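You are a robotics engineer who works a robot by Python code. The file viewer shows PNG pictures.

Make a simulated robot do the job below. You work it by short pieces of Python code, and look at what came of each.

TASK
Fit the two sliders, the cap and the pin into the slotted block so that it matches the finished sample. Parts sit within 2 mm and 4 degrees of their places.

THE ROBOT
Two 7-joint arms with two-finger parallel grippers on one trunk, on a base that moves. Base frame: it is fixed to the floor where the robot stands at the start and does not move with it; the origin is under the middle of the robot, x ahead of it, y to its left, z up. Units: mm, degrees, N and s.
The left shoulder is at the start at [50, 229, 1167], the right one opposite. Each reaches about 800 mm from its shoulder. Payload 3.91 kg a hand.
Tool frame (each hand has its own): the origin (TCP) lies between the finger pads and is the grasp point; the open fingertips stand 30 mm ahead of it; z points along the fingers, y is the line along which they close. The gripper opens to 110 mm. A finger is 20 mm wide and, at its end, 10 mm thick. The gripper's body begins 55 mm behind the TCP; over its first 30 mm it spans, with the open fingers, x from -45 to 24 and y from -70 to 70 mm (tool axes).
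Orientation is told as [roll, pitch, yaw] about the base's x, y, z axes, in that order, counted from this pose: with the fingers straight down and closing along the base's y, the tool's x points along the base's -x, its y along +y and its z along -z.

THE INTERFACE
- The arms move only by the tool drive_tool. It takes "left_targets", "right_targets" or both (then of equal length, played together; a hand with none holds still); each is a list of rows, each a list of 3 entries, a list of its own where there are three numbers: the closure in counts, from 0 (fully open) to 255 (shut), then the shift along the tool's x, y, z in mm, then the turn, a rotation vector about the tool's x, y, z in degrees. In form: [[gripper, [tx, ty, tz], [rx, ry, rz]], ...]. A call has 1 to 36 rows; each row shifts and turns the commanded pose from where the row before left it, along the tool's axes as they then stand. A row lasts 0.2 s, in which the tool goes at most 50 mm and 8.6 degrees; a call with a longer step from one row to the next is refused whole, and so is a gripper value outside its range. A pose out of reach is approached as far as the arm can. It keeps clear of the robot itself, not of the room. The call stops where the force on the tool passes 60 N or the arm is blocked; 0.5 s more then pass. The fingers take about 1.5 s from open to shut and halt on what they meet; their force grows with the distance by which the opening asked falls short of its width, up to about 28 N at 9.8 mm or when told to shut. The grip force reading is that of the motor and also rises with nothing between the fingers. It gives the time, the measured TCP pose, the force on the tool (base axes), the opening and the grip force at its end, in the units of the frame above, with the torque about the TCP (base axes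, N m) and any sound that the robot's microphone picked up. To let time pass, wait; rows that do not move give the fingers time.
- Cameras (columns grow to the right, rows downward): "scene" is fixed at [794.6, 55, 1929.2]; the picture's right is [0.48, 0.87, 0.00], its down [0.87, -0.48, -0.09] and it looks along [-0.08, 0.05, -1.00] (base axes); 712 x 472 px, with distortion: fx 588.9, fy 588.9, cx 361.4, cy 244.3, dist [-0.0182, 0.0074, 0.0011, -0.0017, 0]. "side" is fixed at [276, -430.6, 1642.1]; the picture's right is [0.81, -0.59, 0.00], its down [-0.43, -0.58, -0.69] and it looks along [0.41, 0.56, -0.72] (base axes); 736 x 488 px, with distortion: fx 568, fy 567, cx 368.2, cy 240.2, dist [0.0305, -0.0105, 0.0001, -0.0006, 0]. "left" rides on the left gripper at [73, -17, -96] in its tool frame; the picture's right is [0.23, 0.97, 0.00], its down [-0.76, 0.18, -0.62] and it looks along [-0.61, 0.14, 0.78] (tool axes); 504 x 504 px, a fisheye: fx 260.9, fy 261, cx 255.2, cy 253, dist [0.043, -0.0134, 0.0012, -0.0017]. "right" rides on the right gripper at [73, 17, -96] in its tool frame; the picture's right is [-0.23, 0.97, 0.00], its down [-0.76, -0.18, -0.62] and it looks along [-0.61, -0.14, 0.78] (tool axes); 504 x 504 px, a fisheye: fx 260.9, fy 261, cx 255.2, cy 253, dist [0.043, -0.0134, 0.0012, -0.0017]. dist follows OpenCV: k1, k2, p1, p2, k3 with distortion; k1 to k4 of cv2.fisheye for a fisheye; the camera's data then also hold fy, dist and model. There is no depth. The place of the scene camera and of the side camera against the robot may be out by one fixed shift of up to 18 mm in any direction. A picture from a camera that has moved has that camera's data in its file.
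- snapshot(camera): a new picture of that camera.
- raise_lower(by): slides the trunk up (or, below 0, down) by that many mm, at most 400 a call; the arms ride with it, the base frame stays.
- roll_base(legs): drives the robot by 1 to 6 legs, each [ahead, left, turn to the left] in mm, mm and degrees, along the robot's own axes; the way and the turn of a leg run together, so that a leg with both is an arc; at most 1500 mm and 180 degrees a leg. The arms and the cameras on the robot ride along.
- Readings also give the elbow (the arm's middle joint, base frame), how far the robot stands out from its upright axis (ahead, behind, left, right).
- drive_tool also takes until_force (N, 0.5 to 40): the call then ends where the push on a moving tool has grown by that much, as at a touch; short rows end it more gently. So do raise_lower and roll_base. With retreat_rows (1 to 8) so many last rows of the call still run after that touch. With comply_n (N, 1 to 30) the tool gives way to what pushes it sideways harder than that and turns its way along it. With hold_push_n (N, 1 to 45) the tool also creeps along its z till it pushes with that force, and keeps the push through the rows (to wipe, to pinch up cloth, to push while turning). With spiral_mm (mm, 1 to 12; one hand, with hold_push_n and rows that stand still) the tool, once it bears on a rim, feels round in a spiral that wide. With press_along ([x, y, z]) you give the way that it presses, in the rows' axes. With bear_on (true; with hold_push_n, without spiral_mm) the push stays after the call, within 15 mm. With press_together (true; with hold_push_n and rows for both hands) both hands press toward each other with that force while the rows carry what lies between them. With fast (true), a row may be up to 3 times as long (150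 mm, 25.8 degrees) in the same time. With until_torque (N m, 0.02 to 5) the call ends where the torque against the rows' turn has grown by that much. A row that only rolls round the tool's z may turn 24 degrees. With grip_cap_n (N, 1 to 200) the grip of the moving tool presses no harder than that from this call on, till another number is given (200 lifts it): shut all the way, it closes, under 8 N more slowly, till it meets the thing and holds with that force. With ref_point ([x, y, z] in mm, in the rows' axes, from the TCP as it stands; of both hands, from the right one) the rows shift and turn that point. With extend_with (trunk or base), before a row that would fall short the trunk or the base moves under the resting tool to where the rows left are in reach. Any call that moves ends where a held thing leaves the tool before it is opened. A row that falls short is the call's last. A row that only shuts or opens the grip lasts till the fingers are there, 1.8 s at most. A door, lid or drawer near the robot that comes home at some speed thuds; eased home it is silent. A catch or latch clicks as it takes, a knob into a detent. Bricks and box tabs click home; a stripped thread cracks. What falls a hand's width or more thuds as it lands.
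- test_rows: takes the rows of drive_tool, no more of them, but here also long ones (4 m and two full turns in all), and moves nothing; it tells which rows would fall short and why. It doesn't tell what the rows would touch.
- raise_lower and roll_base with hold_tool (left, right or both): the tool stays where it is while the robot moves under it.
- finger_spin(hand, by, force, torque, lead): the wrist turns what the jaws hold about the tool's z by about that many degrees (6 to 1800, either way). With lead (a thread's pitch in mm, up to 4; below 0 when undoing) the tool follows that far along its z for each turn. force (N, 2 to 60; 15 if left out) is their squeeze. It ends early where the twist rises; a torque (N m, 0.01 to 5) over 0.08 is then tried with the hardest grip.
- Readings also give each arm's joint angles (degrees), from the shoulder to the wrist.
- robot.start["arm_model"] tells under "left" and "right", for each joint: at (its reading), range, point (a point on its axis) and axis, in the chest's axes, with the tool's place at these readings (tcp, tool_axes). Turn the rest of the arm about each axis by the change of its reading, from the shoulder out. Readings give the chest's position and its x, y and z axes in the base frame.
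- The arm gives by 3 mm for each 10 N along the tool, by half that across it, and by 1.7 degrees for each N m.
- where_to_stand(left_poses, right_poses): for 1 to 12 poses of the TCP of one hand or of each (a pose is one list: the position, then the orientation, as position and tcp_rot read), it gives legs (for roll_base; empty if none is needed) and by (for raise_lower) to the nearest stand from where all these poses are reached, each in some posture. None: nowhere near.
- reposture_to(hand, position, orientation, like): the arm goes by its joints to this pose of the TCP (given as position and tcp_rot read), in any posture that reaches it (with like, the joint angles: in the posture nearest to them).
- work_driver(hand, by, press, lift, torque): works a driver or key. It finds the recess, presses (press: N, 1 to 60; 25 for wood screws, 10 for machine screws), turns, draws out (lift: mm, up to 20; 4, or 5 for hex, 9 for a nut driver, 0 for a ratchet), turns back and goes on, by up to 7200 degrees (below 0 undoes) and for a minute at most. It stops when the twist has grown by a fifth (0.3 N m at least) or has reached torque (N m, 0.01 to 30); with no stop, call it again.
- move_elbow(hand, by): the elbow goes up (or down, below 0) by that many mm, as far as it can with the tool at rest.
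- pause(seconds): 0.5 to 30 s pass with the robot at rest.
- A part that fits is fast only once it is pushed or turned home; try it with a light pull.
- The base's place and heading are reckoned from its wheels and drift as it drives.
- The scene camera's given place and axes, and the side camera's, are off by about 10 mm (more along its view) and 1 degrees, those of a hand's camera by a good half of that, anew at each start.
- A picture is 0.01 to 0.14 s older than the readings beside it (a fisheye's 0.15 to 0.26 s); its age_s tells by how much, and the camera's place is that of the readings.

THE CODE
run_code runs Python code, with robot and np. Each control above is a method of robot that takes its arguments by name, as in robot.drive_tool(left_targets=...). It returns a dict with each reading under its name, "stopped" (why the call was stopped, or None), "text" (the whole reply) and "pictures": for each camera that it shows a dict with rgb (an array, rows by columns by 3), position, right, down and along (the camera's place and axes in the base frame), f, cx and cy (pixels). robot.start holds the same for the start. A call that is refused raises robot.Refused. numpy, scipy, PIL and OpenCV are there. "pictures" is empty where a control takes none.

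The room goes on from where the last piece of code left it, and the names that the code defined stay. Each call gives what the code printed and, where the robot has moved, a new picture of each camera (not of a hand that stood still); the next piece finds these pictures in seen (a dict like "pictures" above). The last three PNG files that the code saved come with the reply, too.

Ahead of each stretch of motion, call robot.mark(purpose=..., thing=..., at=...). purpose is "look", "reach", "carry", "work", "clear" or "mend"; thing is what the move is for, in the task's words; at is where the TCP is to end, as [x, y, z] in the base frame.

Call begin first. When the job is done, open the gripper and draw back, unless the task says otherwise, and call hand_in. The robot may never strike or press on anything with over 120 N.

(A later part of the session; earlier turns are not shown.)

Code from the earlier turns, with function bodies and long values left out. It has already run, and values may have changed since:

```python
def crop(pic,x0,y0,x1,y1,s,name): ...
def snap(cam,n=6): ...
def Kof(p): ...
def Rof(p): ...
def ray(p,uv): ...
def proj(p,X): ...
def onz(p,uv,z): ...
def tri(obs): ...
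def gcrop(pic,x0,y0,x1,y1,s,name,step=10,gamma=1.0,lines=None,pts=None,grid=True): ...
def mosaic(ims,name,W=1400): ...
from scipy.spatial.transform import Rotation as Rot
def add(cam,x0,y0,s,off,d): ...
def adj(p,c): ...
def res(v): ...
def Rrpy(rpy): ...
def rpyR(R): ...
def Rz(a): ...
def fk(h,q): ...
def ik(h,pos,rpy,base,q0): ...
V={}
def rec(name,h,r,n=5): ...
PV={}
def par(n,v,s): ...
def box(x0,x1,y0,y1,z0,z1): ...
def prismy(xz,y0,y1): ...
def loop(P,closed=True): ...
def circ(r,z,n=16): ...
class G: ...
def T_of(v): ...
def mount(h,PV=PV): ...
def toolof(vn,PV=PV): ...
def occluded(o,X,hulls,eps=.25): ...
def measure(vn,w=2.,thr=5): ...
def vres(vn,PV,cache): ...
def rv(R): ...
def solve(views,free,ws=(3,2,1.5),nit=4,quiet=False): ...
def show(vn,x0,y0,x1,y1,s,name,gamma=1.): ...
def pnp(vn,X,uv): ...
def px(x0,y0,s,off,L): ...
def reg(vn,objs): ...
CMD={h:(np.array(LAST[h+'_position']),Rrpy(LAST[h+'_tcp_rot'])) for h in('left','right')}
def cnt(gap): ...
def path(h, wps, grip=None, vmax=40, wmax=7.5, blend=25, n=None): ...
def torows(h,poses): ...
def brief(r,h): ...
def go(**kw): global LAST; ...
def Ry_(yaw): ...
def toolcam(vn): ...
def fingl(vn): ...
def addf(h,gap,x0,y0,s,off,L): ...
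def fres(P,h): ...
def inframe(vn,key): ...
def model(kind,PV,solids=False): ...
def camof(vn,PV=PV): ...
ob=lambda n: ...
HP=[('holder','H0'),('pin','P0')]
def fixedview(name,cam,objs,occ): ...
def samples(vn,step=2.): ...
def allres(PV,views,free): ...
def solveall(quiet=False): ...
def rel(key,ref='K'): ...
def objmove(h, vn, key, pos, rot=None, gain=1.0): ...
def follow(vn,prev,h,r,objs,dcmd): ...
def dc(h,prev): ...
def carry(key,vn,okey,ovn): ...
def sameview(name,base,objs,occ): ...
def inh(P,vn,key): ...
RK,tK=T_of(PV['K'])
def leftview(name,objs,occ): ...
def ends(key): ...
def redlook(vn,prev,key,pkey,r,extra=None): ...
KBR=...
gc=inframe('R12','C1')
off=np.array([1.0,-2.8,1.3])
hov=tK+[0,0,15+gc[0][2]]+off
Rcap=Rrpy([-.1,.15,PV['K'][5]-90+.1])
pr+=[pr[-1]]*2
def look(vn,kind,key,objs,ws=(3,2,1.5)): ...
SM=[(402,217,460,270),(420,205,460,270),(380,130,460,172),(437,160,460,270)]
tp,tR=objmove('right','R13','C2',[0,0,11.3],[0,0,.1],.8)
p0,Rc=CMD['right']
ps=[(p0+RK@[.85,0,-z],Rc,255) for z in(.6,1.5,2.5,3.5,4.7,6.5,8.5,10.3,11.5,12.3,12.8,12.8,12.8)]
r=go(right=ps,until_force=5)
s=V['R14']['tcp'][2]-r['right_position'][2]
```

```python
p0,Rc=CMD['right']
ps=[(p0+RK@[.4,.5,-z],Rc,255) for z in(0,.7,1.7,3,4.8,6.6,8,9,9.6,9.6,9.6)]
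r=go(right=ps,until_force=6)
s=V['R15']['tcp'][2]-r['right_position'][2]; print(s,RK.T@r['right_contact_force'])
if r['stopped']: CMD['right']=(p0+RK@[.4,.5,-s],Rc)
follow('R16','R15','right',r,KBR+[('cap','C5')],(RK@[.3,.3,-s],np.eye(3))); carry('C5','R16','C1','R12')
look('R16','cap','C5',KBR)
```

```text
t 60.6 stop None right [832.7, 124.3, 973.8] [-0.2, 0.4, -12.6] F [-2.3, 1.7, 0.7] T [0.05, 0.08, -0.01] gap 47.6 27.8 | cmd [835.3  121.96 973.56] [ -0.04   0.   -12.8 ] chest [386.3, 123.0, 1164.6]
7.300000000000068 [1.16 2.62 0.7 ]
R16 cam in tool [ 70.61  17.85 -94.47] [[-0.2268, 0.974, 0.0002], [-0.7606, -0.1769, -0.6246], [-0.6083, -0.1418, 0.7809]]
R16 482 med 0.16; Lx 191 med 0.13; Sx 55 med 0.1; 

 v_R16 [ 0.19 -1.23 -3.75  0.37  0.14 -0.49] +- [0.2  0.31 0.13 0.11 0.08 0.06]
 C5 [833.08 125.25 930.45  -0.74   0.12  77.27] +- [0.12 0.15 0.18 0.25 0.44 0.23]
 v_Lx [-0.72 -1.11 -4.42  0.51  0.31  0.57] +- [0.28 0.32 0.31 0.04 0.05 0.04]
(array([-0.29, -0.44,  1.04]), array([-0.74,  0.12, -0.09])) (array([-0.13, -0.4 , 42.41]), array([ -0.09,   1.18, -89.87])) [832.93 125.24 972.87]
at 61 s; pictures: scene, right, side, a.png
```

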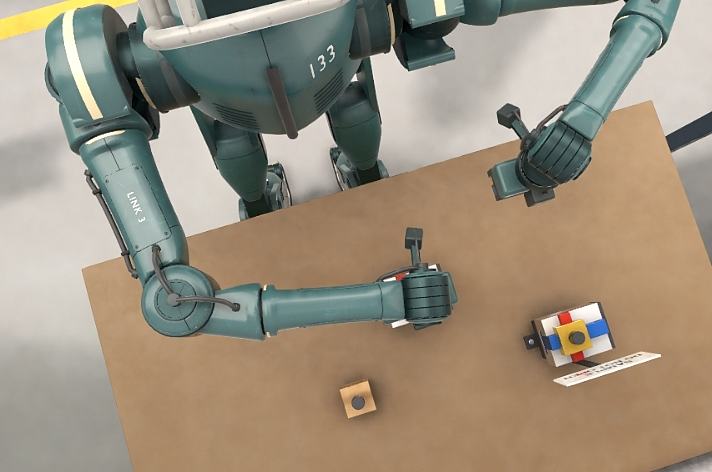

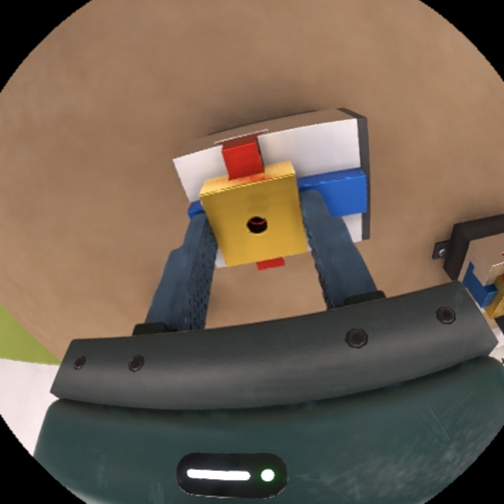

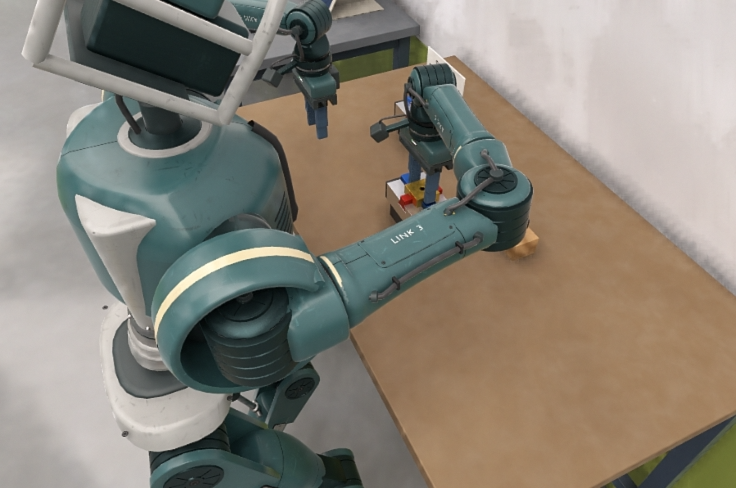

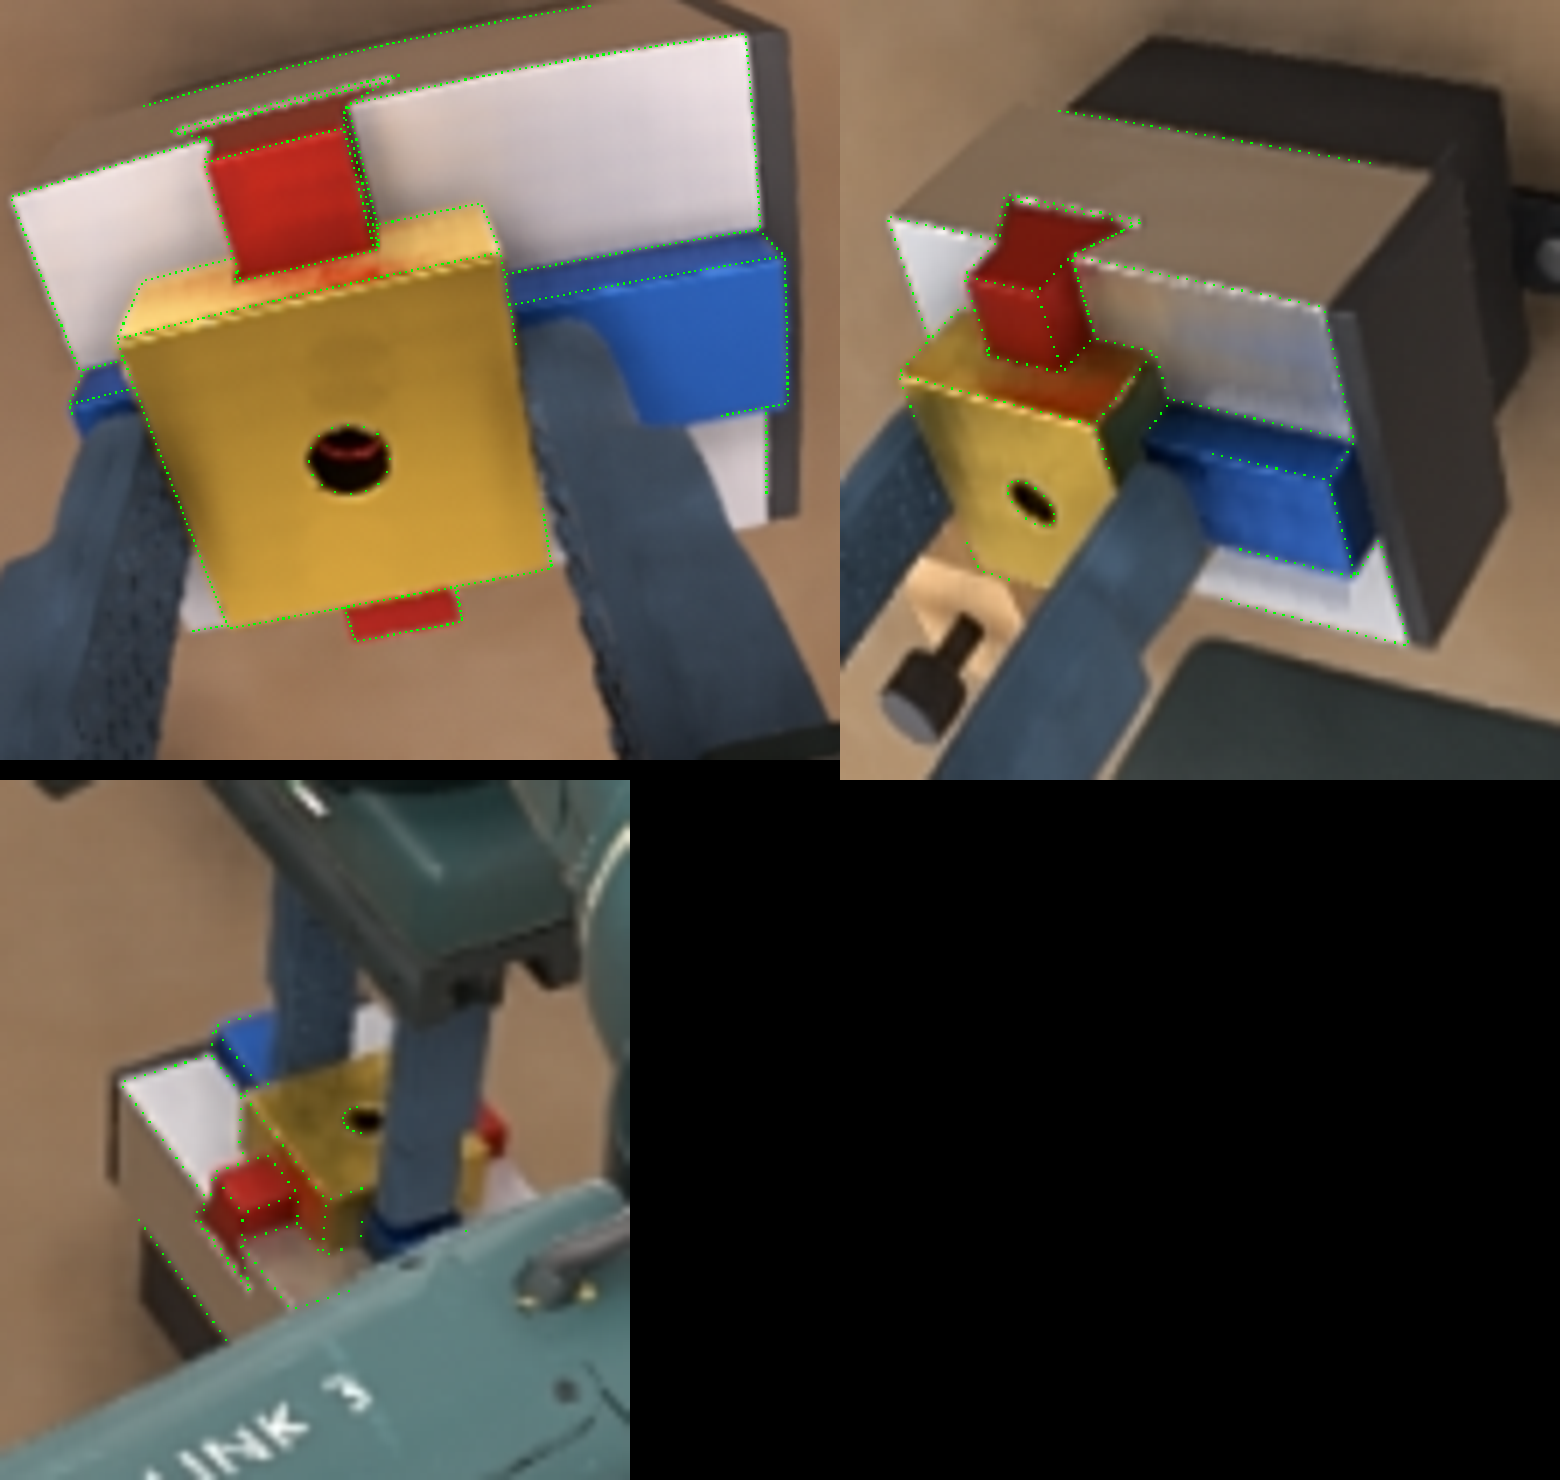

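```python
p0,Rc=CMD['right']
ps=[(p0+RK@[.4,.75,-z],Rc,255) for z in(.7,1.3,1.8,1.8,1.8)]
r=go(right=ps,until_force=7)
print(RK.T@r['right_contact_force'])
if r['stopped']: CMD['right']=(p0+RK@[.4,.75,-1],Rc)
follow('R17','R16','right',r,KBR+[('cap','C6')],(RK@[.2,.3,-1],np.eye(3))); carry('C6','R17','C1','R12')
look('R17','cap','C6',KBR)
```

```text
t 61.8 stop None right [832.5, 124.3, 973.7] [-0.1, 0.1, -12.7] F [-1.2, 1.0, 5.0] T [0.05, -0.04, -0.01] gap 47.6 27.6 | cmd [834.65 122.51 971.76] [ -0.04   0.   -12.8 ] chest [386.2, 122.8, 1164.6]
[0.71 1.39 5.  ]
R17 cam in tool [ 72.89  16.86 -94.4 ] [[-0.227, 0.9739, 0.0015], [-0.762, -0.1766, -0.6231], [-0.6065, -0.1426, 0.7822]]
R17 484 med 0.15; Lx 192 med 0.14; Sx 54 med 0.1; 

 v_R17 [ 2.59 -0.85 -3.79  0.38  0.   -0.39] +- [0.2  0.31 0.13 0.11 0.08 0.06]
 C6 [833.13 125.16 930.19  -0.72   0.2   77.1 ] +- [0.12 0.15 0.18 0.25 0.42 0.23]
 v_Lx [-0.78 -1.16 -4.39  0.5   0.31  0.56] +- [0.28 0.33 0.31 0.04 0.05 0.04]
(array([-0.36, -0.51,  0.77]), array([-0.72,  0.2 , -0.26])) (array([-0.18, -0.13, 42.49]), array([  0.08,   0.85, -89.73])) [832.74 125.22 972.67]
at 62 s; pictures: scene, side, a.png
```

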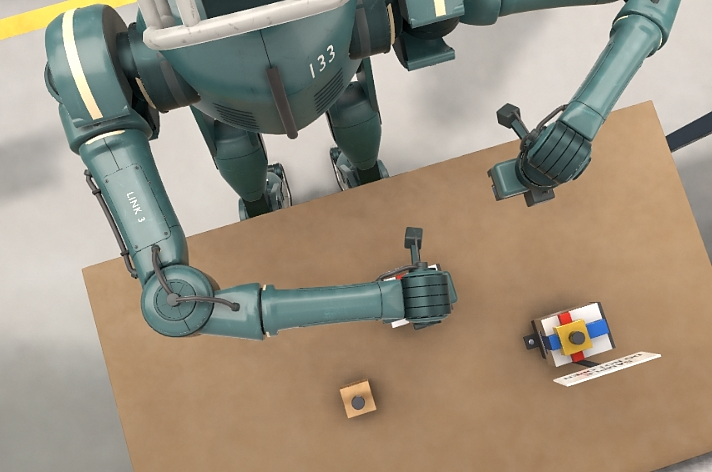

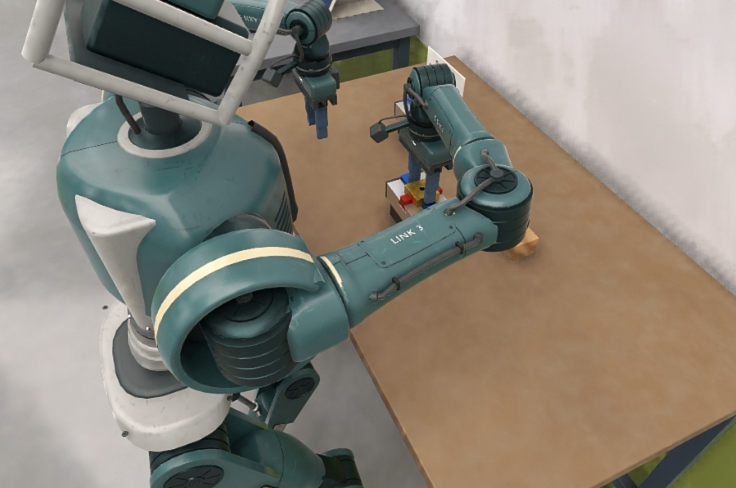

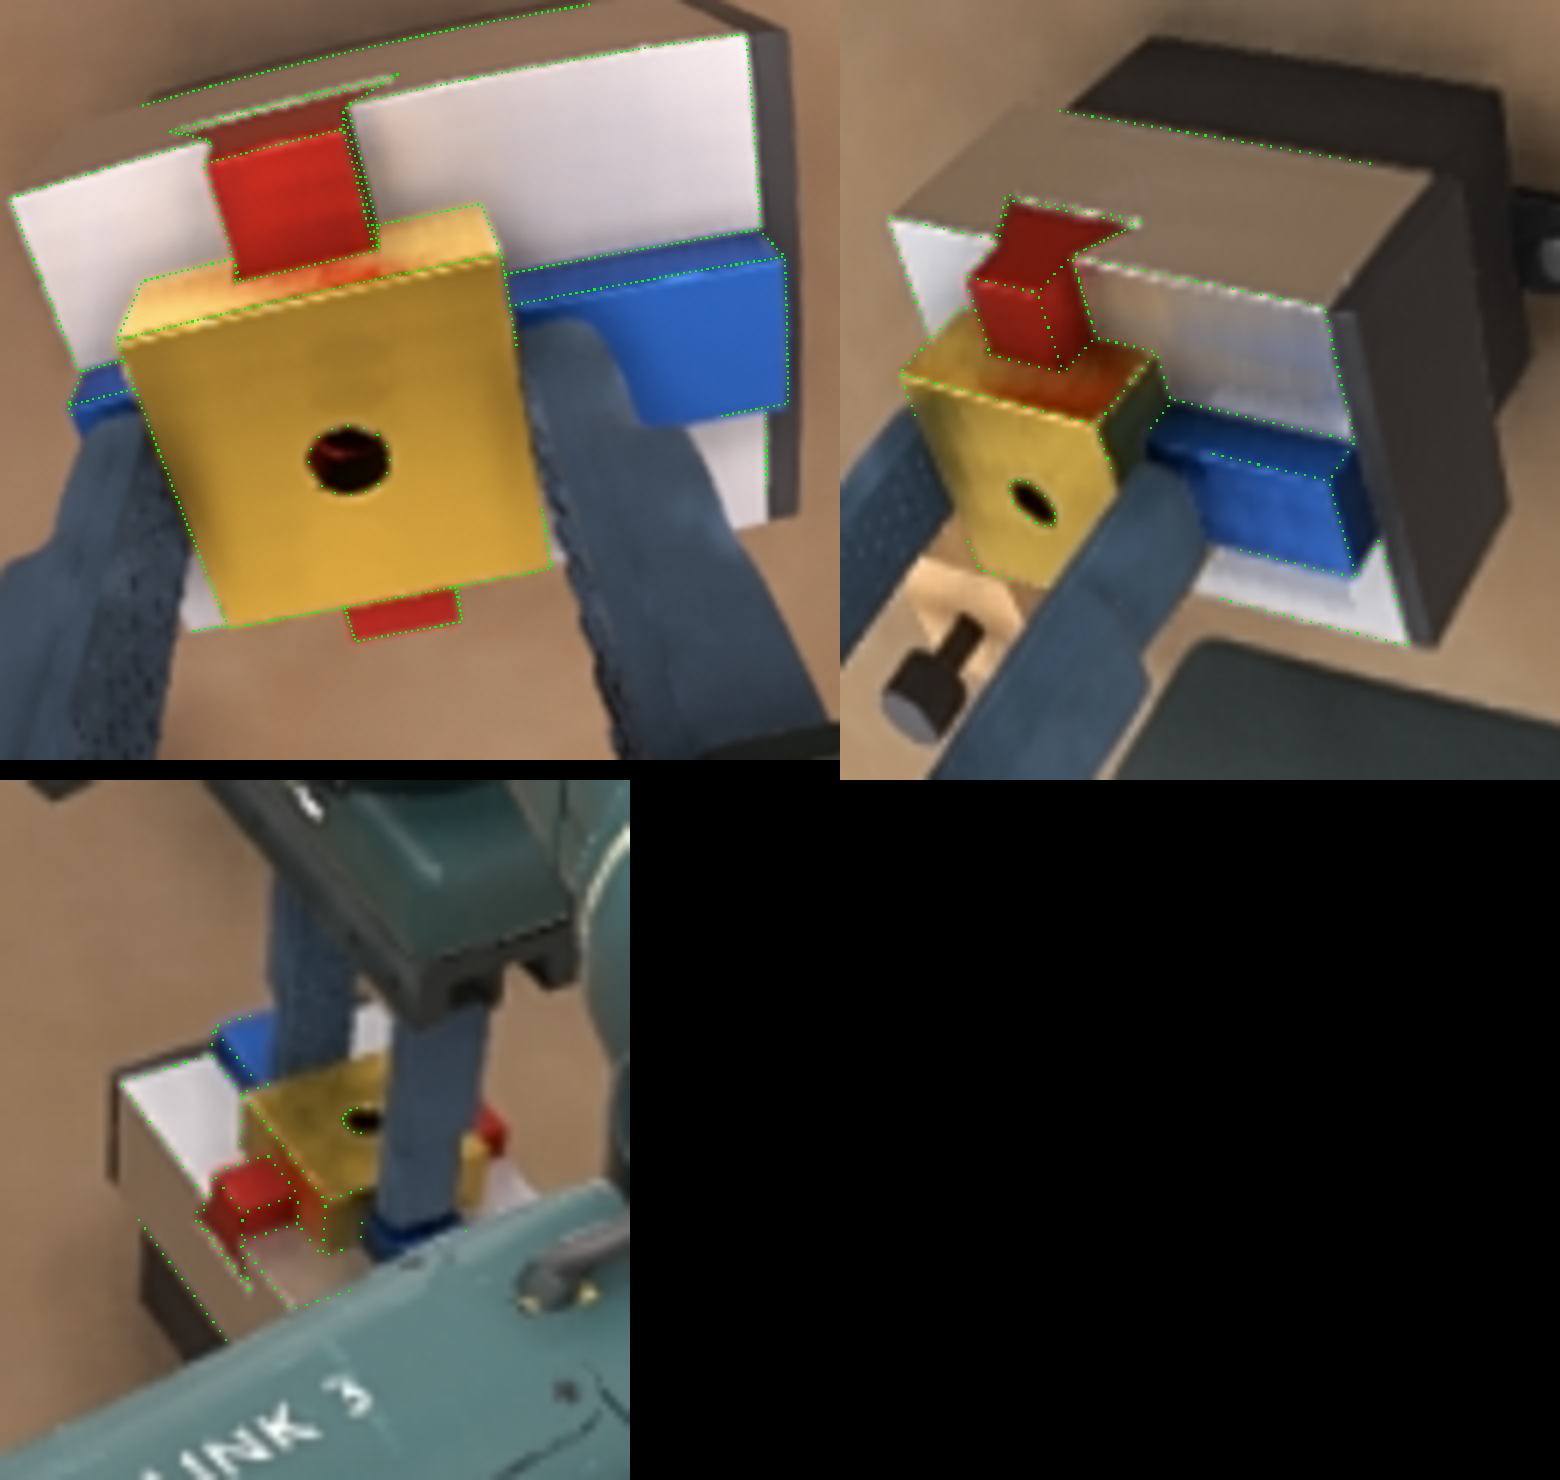

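```python
pR=CMD['right'][0]+[0,0,1]; g=cnt(62)
robot.mark(purpose='clear',thing='cap',at=(pR+[0,0,24]).tolist())
r=go(right=[(pR,Rc,g),(pR+[0,0,8],Rc,g),(pR+[0,0,24],Rc,g)])
gP=PV['P0'][:3]+[0,0,34.5]+[1.5,-2.5,1]
pr=path('right',[(pR+[10,-15,32],Rc),(gP+[0,0,55],Rc),(gP+[0,0,28],Rc)],grip=cnt(44),vmax=34,blend=20); pr+=[pr[-1]]*2
t=robot.test_rows(right_targets=torows('right',pr))['text']; print(len(pr),t)
if 'every row' in t:
    robot.mark(purpose='reach',thing='pin',at=gP.tolist())
    r=go(right=pr)
    par('CF',[*(tK+[0,0,.5]),0,0,PV['K'][5]],[3,3,2,.2,.2,1]); ALL=KBR+[('cap','CF')]
    rec('R18','right',r); reg('R18',HP+ALL); V['R18']['cmd']=CMD['right']
    leftview('L18',ALL,[]); fixedview('T18','scene',ALL,[]); fixedview('S18','side',ALL,[])
    solve(['R18','L18','T18','S18'],['v_R18','v_L18','RF','BF','CF','P0'],ws=(3,2,1.5),nit=8); print(rel('RF'),rel('BF'),rel('CF'))
    print(inframe('R18','P0'),toolof('R18')[1])
    mosaic([show('R18',190,100,504,260,4,None),show('T18',365,255,460,335,7,None),gcrop(V['T18'],398,288,420,310,25,None,grid=False,gamma=.5)],'a.png')
```

```text
t 62.8 stop None right [831.9, 125.2, 995.4] [-0.1, 0.1, -12.8] F [0.4, -0.9, -0.1] T [-0.01, -0.02, 0.03] gap 62.7 0.0 | cmd [834.65 122.51 996.76] [ -0.04   0.   -12.8 ] chest [386.4, 122.8, 1164.6]
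11 every row is in reach
t 65.1 stop None right [941.2, -28.9, 965.8] [-0.3, -0.1, -12.4] F [-0.2, -0.2, -0.4] T [-0.02, -0.01, -0.02] gap 43.7 0.1 | cmd [942.92 -32.41 967.89] [ -0.04   0.   -12.8 ] chest [386.5, 122.9, 1164.6]
R18 cam in tool [ 70.    17.35 -94.91] [[-0.2315, 0.9728, -0.0011], [-0.7619, -0.182, -0.6217], [-0.605, -0.1431, 0.7833]]
R18 156 med 0.07; L18 222 med 0.14; T18 108 med 0.07; S18 115 med 0.08; 

 v_R18 [ 0.76 -0.85 -3.53  0.31  0.07 -0.34] +- [0.37 0.42 0.35 0.13 0.12 0.11]
 v_L18 [-0.58 -1.09 -4.39  0.51  0.31  0.57] +- [0.28 0.32 0.32 0.04 0.05 0.04]
 RF [832.97 125.23 917.46  -0.     0.04 -12.65] +- [0.33 0.4  0.18 0.3  0.28 0.58]
 BF [832.65 125.31 897.48  -0.1   -0.05  77.31] +- [0.7  0.42 0.05 0.29 0.24 0.78]
 CF [833.31 125.24 929.44  -0.04   0.01  76.92] +- [0.19 0.19 0.18 0.19 0.19 0.5 ]
 P0 [940.82 -29.4  905.09   0.    -0.     0.  ] +- [1.22 0.65 2.17 0.01 0.01 0.01]
(array([ -0.33,  -0.33, -11.96]), array([ -0.  ,   0.04, -90.01])) (array([ -0.32,  -0.  , -31.93]), array([-0.1 , -0.05, -0.05])) (array([-0.25, -0.67,  0.02]), array([-0.04,  0.01, -0.44]))
(array([ 1.42,  1.2 , 60.29]), array([ -0.23,   0.05, -12.53])) [942.24 -28.19 965.37]
at 65 s; pictures: scene, right, side, a.png
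```

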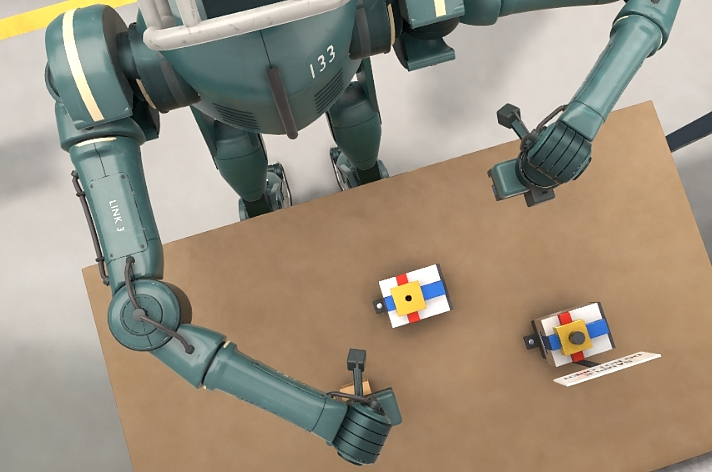

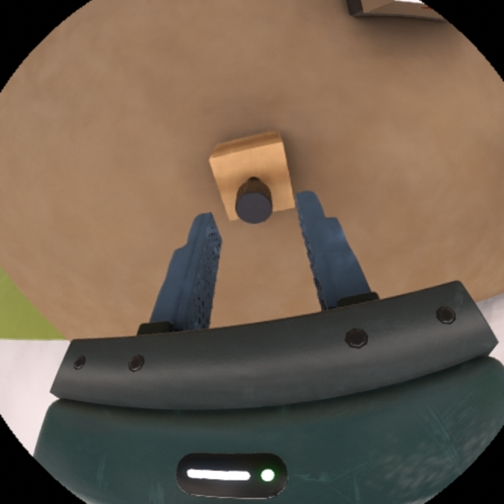

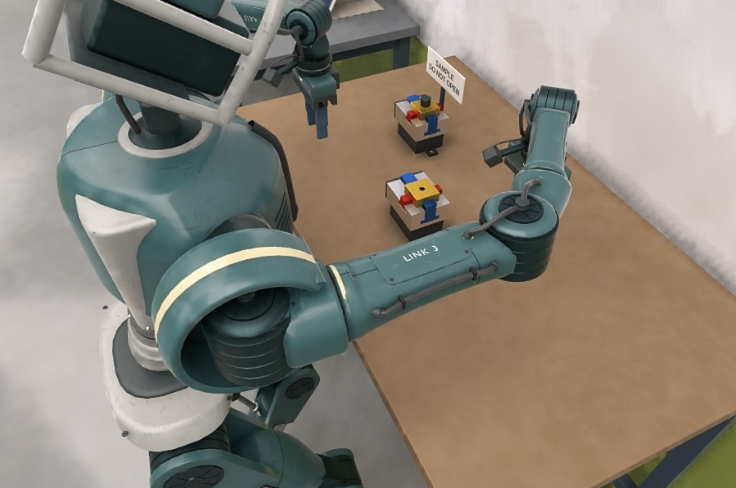

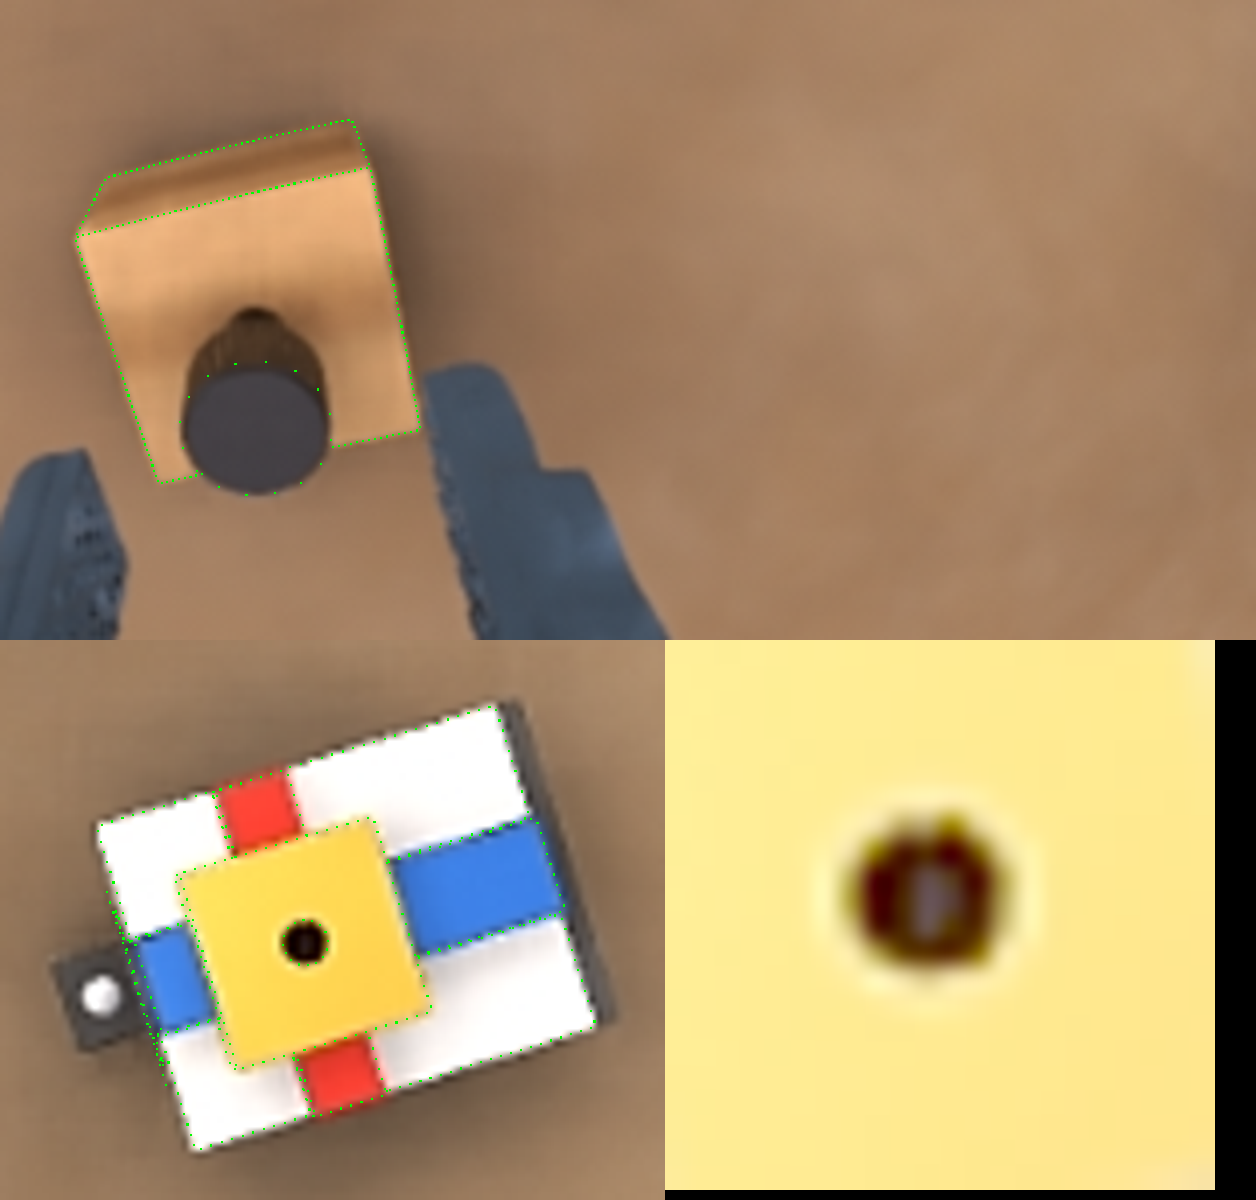

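```python
PV['P0'][:3]=[941.42,-29.91,904.39]
Rt,tt=toolof('R18'); Rp=Rot.from_euler('x',.18,degrees=True).as_matrix()@Rc
tgt=CMD['right'][0]+(PV['P0'][:3]+[0,0,34]-tt)
r=go(right=path('right',[(tgt,Rp)],n=4)+[(tgt,Rp,255)])
follow('R19','R18','right',r,HP,dc('right','R18'))
solve(['R19'],['v_R19'],ws=(3,2,1.5),nit=6); print(inframe('R19','P0'),toolof('R19')[1])
show('R19',190,130,330,280,6,'a.png')
```

```text
t 67.0 stop None right [938.8, -32.1, 939.6] [0.1, 0.3, -12.8] F [1.0, 1.5, 0.3] T [0.08, 0.02, -0.02] gap 20.9 27.9 | cmd [942.1  -34.13 940.9 ] [  0.13   0.04 -12.8 ] chest [386.5, 123.0, 1164.6]
R19 cam in tool [ 71.26  17.82 -93.5 ] [[-0.2268, 0.9739, 0.0018], [-0.7608, -0.176, -0.6246], [-0.608, -0.1431, 0.7809]]
R19 141 med 0.12; 

 v_R19 [ 1.56 -0.54 -2.84  0.43  0.1  -0.46] +- [0.33 0.37 0.33 0.13 0.12 0.12]
(array([-1.64, -0.49, 34.24]), array([  0.07,   0.33, -12.78])) [939.78 -30.4  938.63]
at 67 s; pictures: scene, right, side, a.png
```

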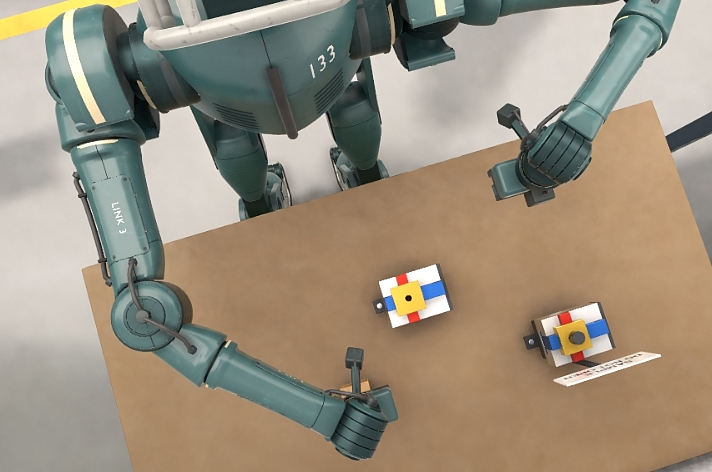

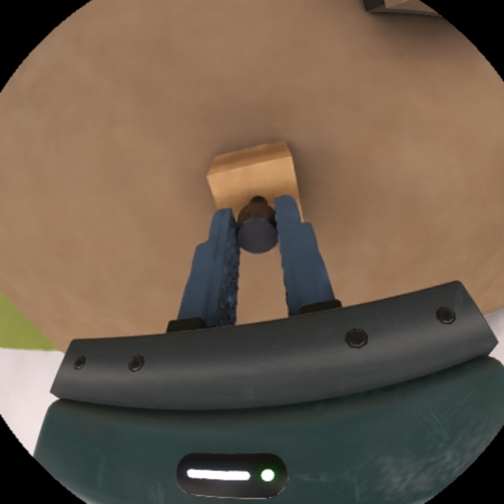

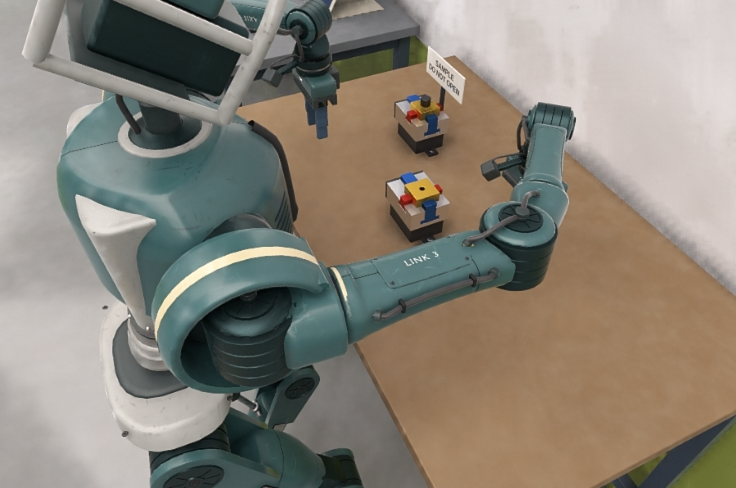

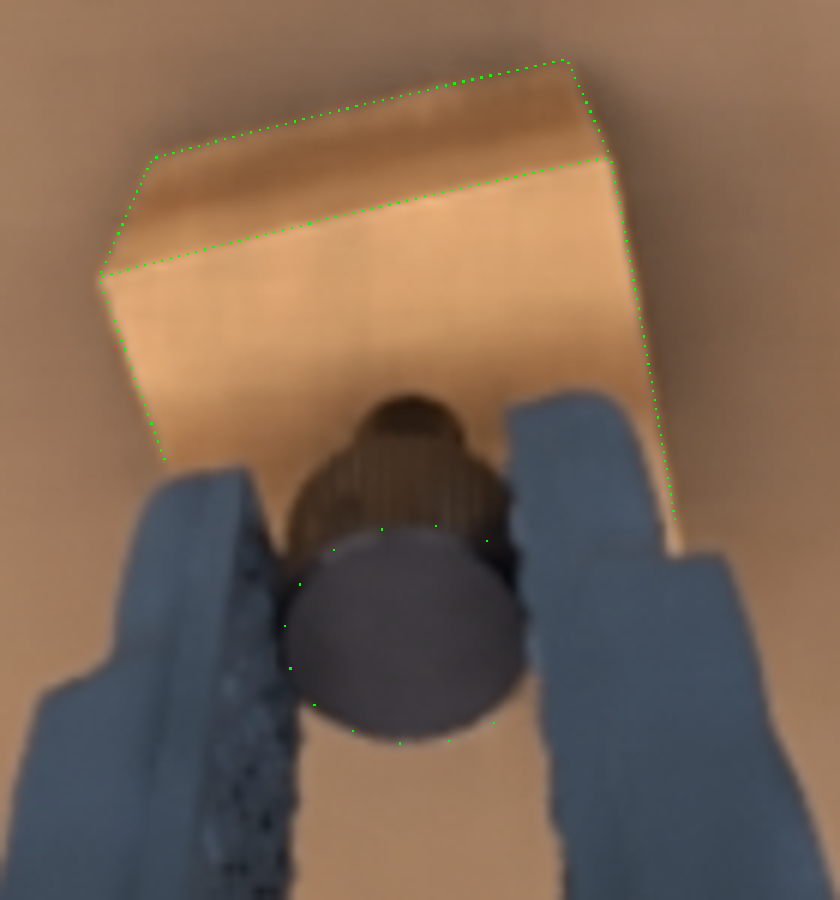

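```python
p0,Rp=CMD['right']
robot.mark(purpose='carry',thing='pin',at=(tK+[0,0,54]).tolist())
ps=[(p0+[.15,.25,z],Rp,255) for z in(2,6,11,16,21,26,31,36,41,46,50)]
r=go(right=ps,until_force=10)
follow('R20','R19','right',r,[('holder','H0')],dc('right','R19'))
lp=snap('left')
mosaic([show('R20',190,110,330,270,5,None),gcrop(lp,0,220,100,340,7,None)],'a.png')
```

```text
t 69.6 stop None right [940.6, -32.0, 989.9] [-0.2, 0.2, -12.9] F [-0.1, 0.0, -1.1] T [0.01, 0.0, -0.01] gap 20.7 28.8 | cmd [942.25 -33.88 990.9 ] [  0.13   0.04 -12.8 ] chest [386.5, 122.8, 1164.6]
R20 cam in tool [ 72.77  16.32 -93.1 ] [[-0.2259, 0.9742, -0.0013], [-0.7633, -0.1778, -0.6211], [-0.6053, -0.1393, 0.7837]]
at 70 s; pictures: scene, right, side, a.png
```

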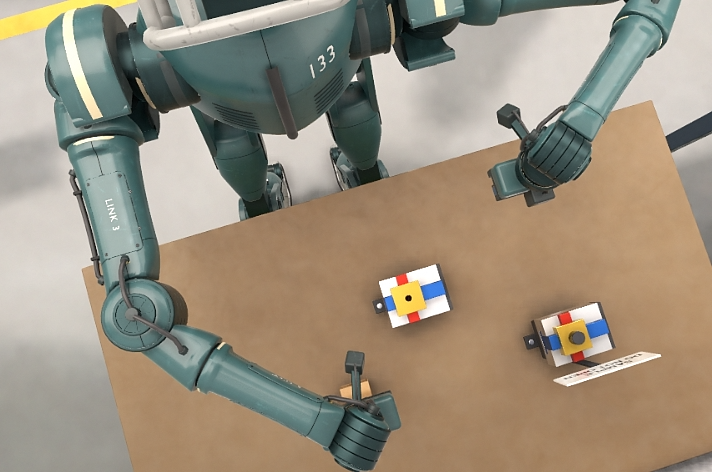

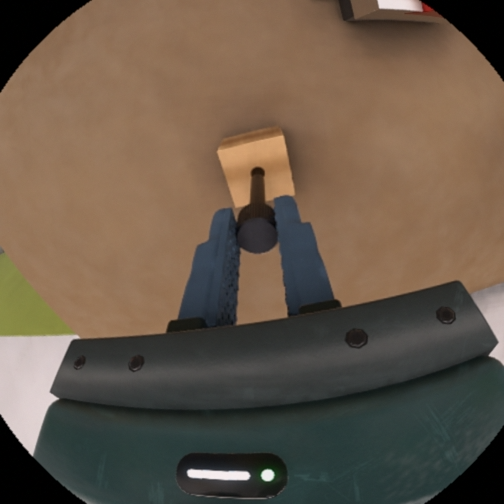

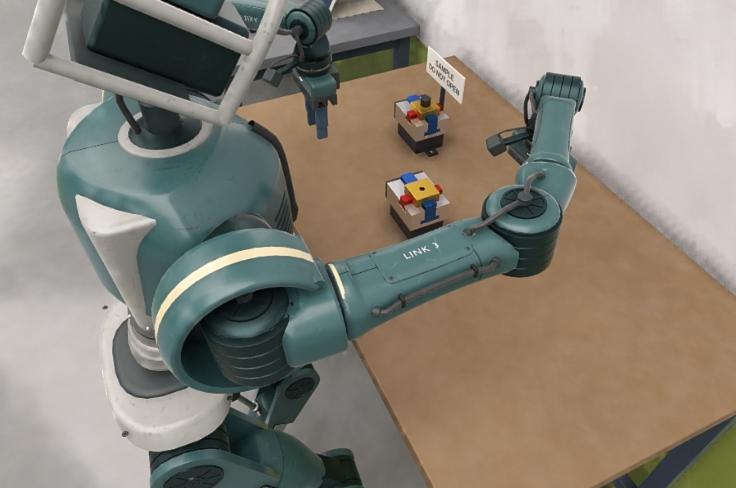

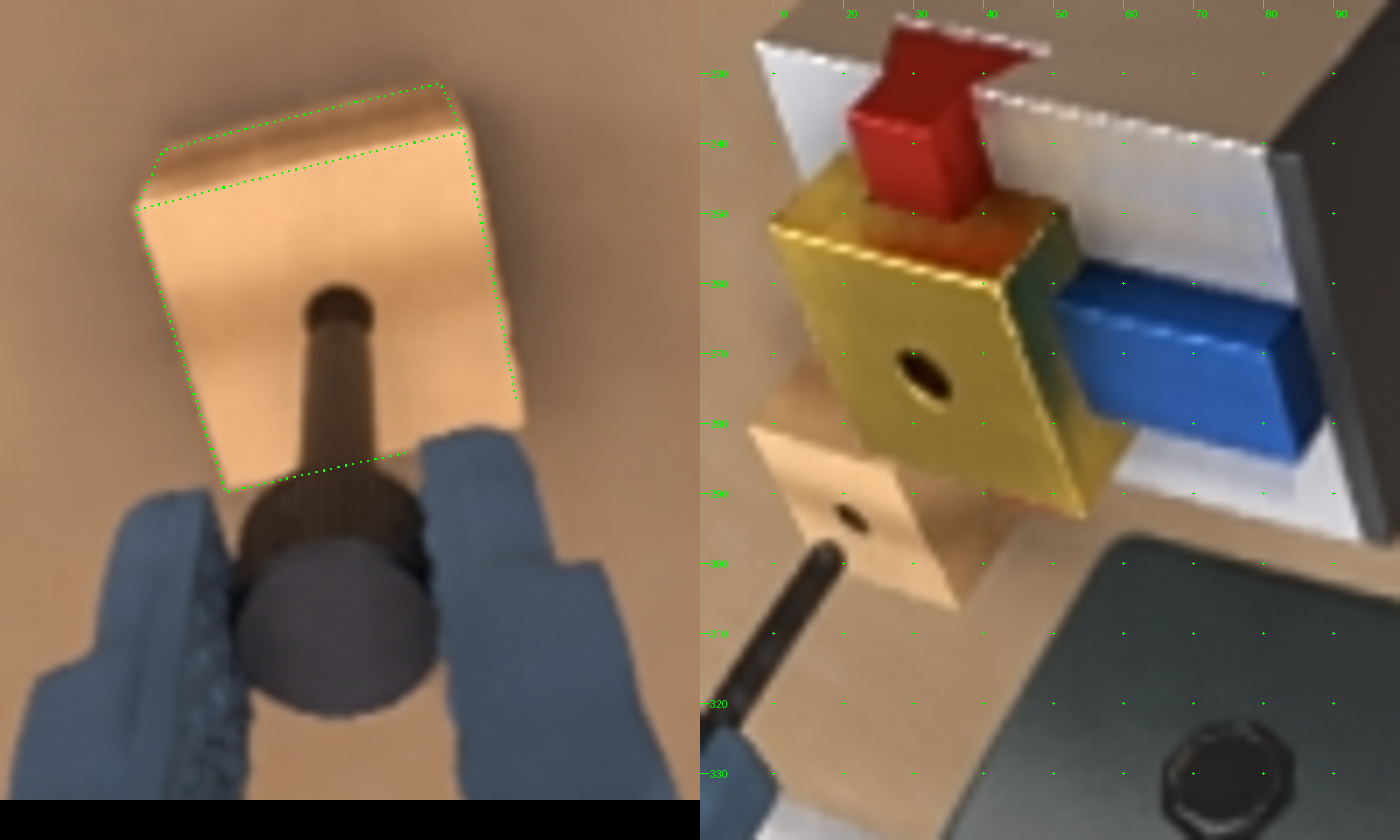

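```python
solve(['R20'],['v_R20'],ws=(3,2,1.5),nit=6,quiet=True); carry('P1','R20','P0','R19'); Q,u=T_of(PV['P1'])
for L in(48,51,54,57): print(L,proj(camof('L18'),[u+Q@[0,0,-L]]))
gp=inframe('R19','P0')[0]; off=np.array([2.3,-2.8,1.6])
hov=tK+RK@[-.2,-.45,20+54+7]+gp+off; p0=CMD['right'][0]
pr=path('right',[(p0+[-10,15,55],Rp),(hov+[0,0,14],Rp),(hov,Rp)],vmax=30,blend=14); pr+=[pr[-1]]*2
t=robot.test_rows(right_targets=torows('right',pr))['text']; print(len(pr),t)
if 'every row' in t:
    r=go(right=pr)
    rec('R21','right',r); reg('R21',ALL+[('pin','P2')]); V['R21']['cmd']=CMD['right']; carry('P2','R21','P0','R19')
    def pinlook(vn):
        V[vn]['objs']=ALL; V[vn]['mask']=[(232,165,282,258)]
        solve([vn],['v_'+vn],ws=(3,2,1.5),nit=8); carry('P2',vn,'P0','R19'); Q,u=T_of(PV['P2'])
        print('tcp',toolof(vn)[1],'head',RK.T@(u-tK),'tip',RK.T@(u+Q@[0,0,-PL]-tK))
        leftview('Lx',ALL,[vn]); solve(['Lx'],['v_Lx'],ws=(2,1.5),quiet=True); fixedview('Sx','side',ALL,[vn]); ims=[]
        for v,bx,s in((vn,(225,140,290,215),10),('Lx',(0,255,55,325),10),('Sx',(400,150,445,205),12)):
            q=camof(v); d=np.cross(Q[:,2],q['position']-u); d/=np.linalg.norm(d)
            Ls=[proj(q,[u+sg*d*4.5+Q@[0,0,-z] for z in np.linspace(0,PL,8)]) for sg in(1,-1)]+[proj(q,[u+Q@[4.5*np.cos(a),4.5*np.sin(a),-PL] for a in np.linspace(0,6.3,30)])]
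            ims.append(gcrop(V[v],*bx,s,None,grid=False,lines=Ls,gamma=.7))
        mosaic(ims,'a.png',W=1800)
    PL=53; pinlook('R21')
```

```text
48 [[ 16.54 301.5 ]]
51 [[ 17.42 300.19]]
54 [[ 18.31 298.88]]
57 [[ 19.19 297.58]]
13 every row is in reach
t 72.3 stop None right [832.3, 124.3, 1043.6] [-0.2, 0.2, -12.9] F [0.2, -0.8, -1.1] T [0.0, -0.01, 0.0] gap 20.7 28.1 | cmd [ 833.77  122.04 1046.25] [  0.13   0.04 -12.8 ] chest [386.6, 122.9, 1164.6]
R21 cam in tool [ 71.71  17.89 -97.31] [[-0.2273, 0.9738, -0.0022], [-0.7623, -0.1794, -0.6219], [-0.606, -0.1397, 0.7831]]
R21 335 med 0.16; 

 v_R21 [ 1.43 -1.78 -3.56  0.28  0.1  -0.42] +- [0.36 0.45 0.24 0.12 0.09 0.08]
tcp [ 832.61  125.2  1045.55] head [ 0.29 -1.48 81.89] tip [ 0.12 -1.47 28.89]
at 72 s; pictures: scene, right, side, a.png
```

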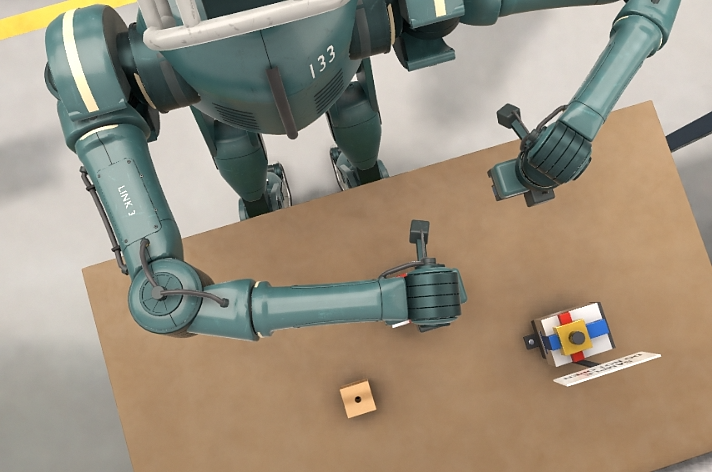

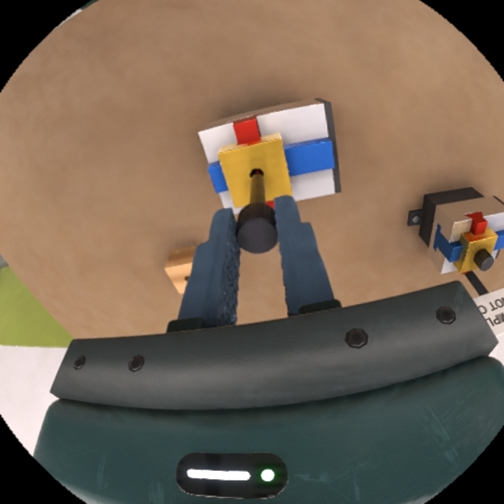

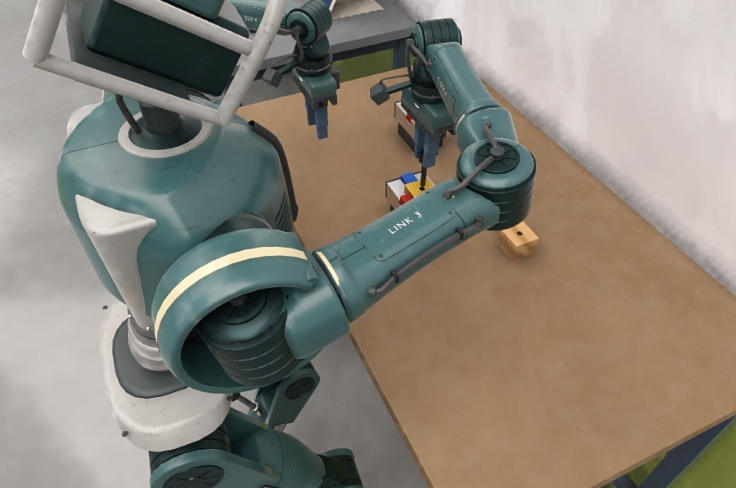

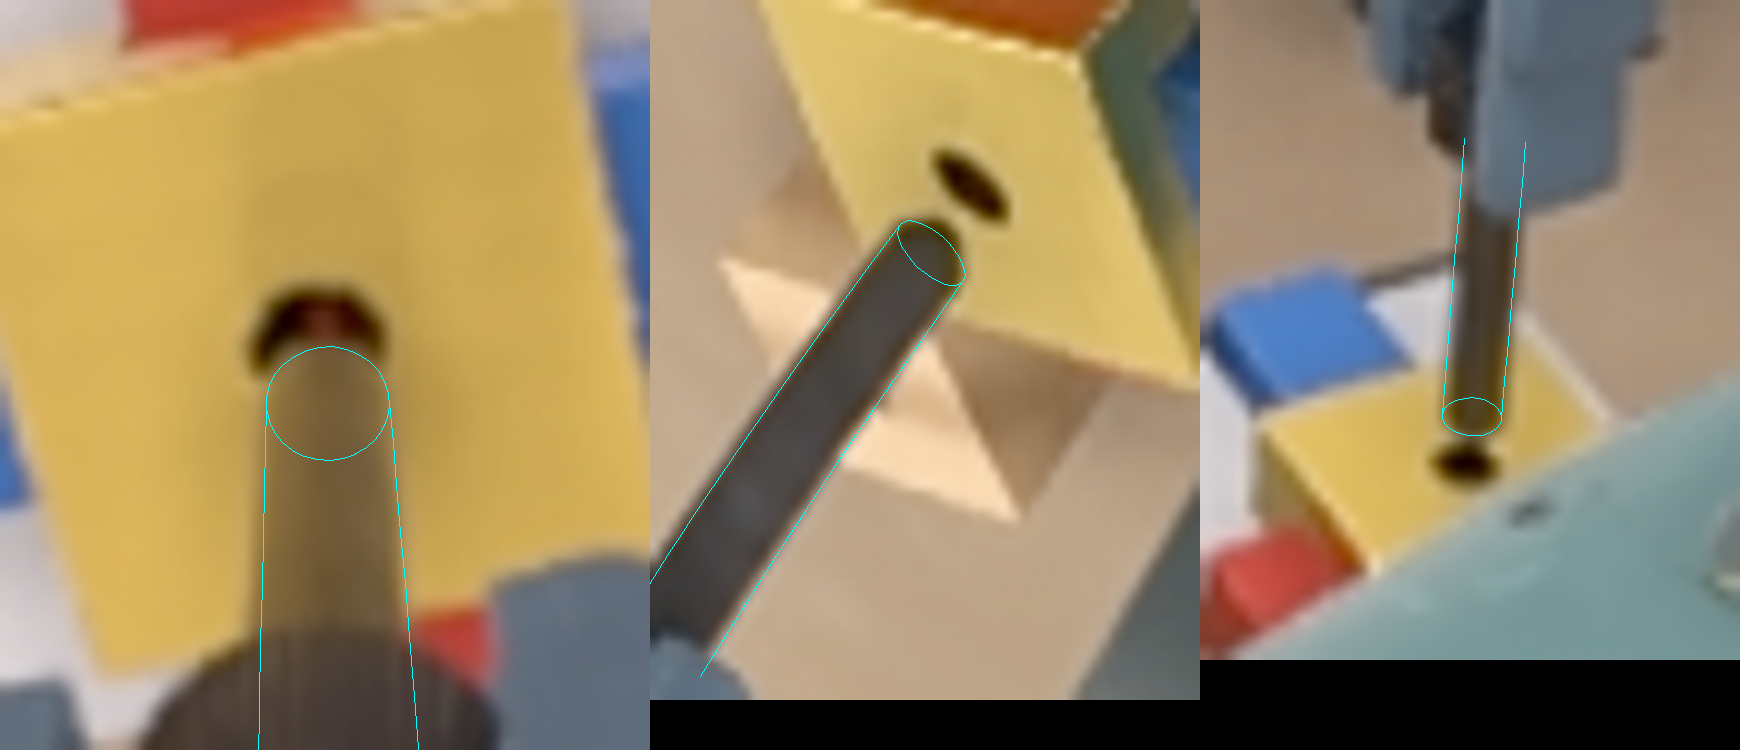

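```python
p0,Rp=CMD['right']; PL=55
zs=[1.5,3.5,5.5,7,8.3,9.6,11.5,14,16,17.5,19,21,24,28,32,35.5,38,39.5,41,43,46,50,54,57,58.5,59.7,60.7,61.5,61.5,61.5]
robot.mark(purpose='work',thing='pin',at=(p0-[0,0,62]).tolist())
r=go(right=[(p0+RK@[0,.8,-z],Rp,255) for z in zs],until_force=8)
s=V['R21']['tcp'][2]-r['right_position'][2]; print(s,RK.T@r['right_contact_force'])
if r['stopped']: CMD['right']=(p0+RK@[0,.8,-s],Rp)
follow('R22','R21','right',r,ALL,dc('right','R21')); pinlook('R22')
```

```text
t 78.5 stop None right [831.4, 125.4, 983.5] [-0.2, 0.3, -12.9] F [-0.3, -0.1, -0.1] T [-0.03, 0.04, -0.01] gap 20.7 28.3 | cmd [832.99 122.22 984.75] [  0.13   0.04 -12.8 ] chest [386.5, 122.8, 1164.6]
60.09999999999991 [-0.16  0.27 -0.1 ]
R22 cam in tool [ 71.32  15.97 -94.88] [[-0.2269, 0.9739, -0.0032], [-0.7612, -0.1794, -0.6233], [-0.6076, -0.139, 0.782]]
R22 390 med 0.14; 

 v_R22 [ 0.84 -0.92 -2.63  0.34  0.02 -0.45] +- [0.21 0.31 0.14 0.1  0.08 0.06]
tcp [831.38 125.29 984.14] head [ 0.18 -0.3  20.49] tip [  0.12  -0.36 -34.51]
at 79 s; pictures: scene, right, side, a.png
```

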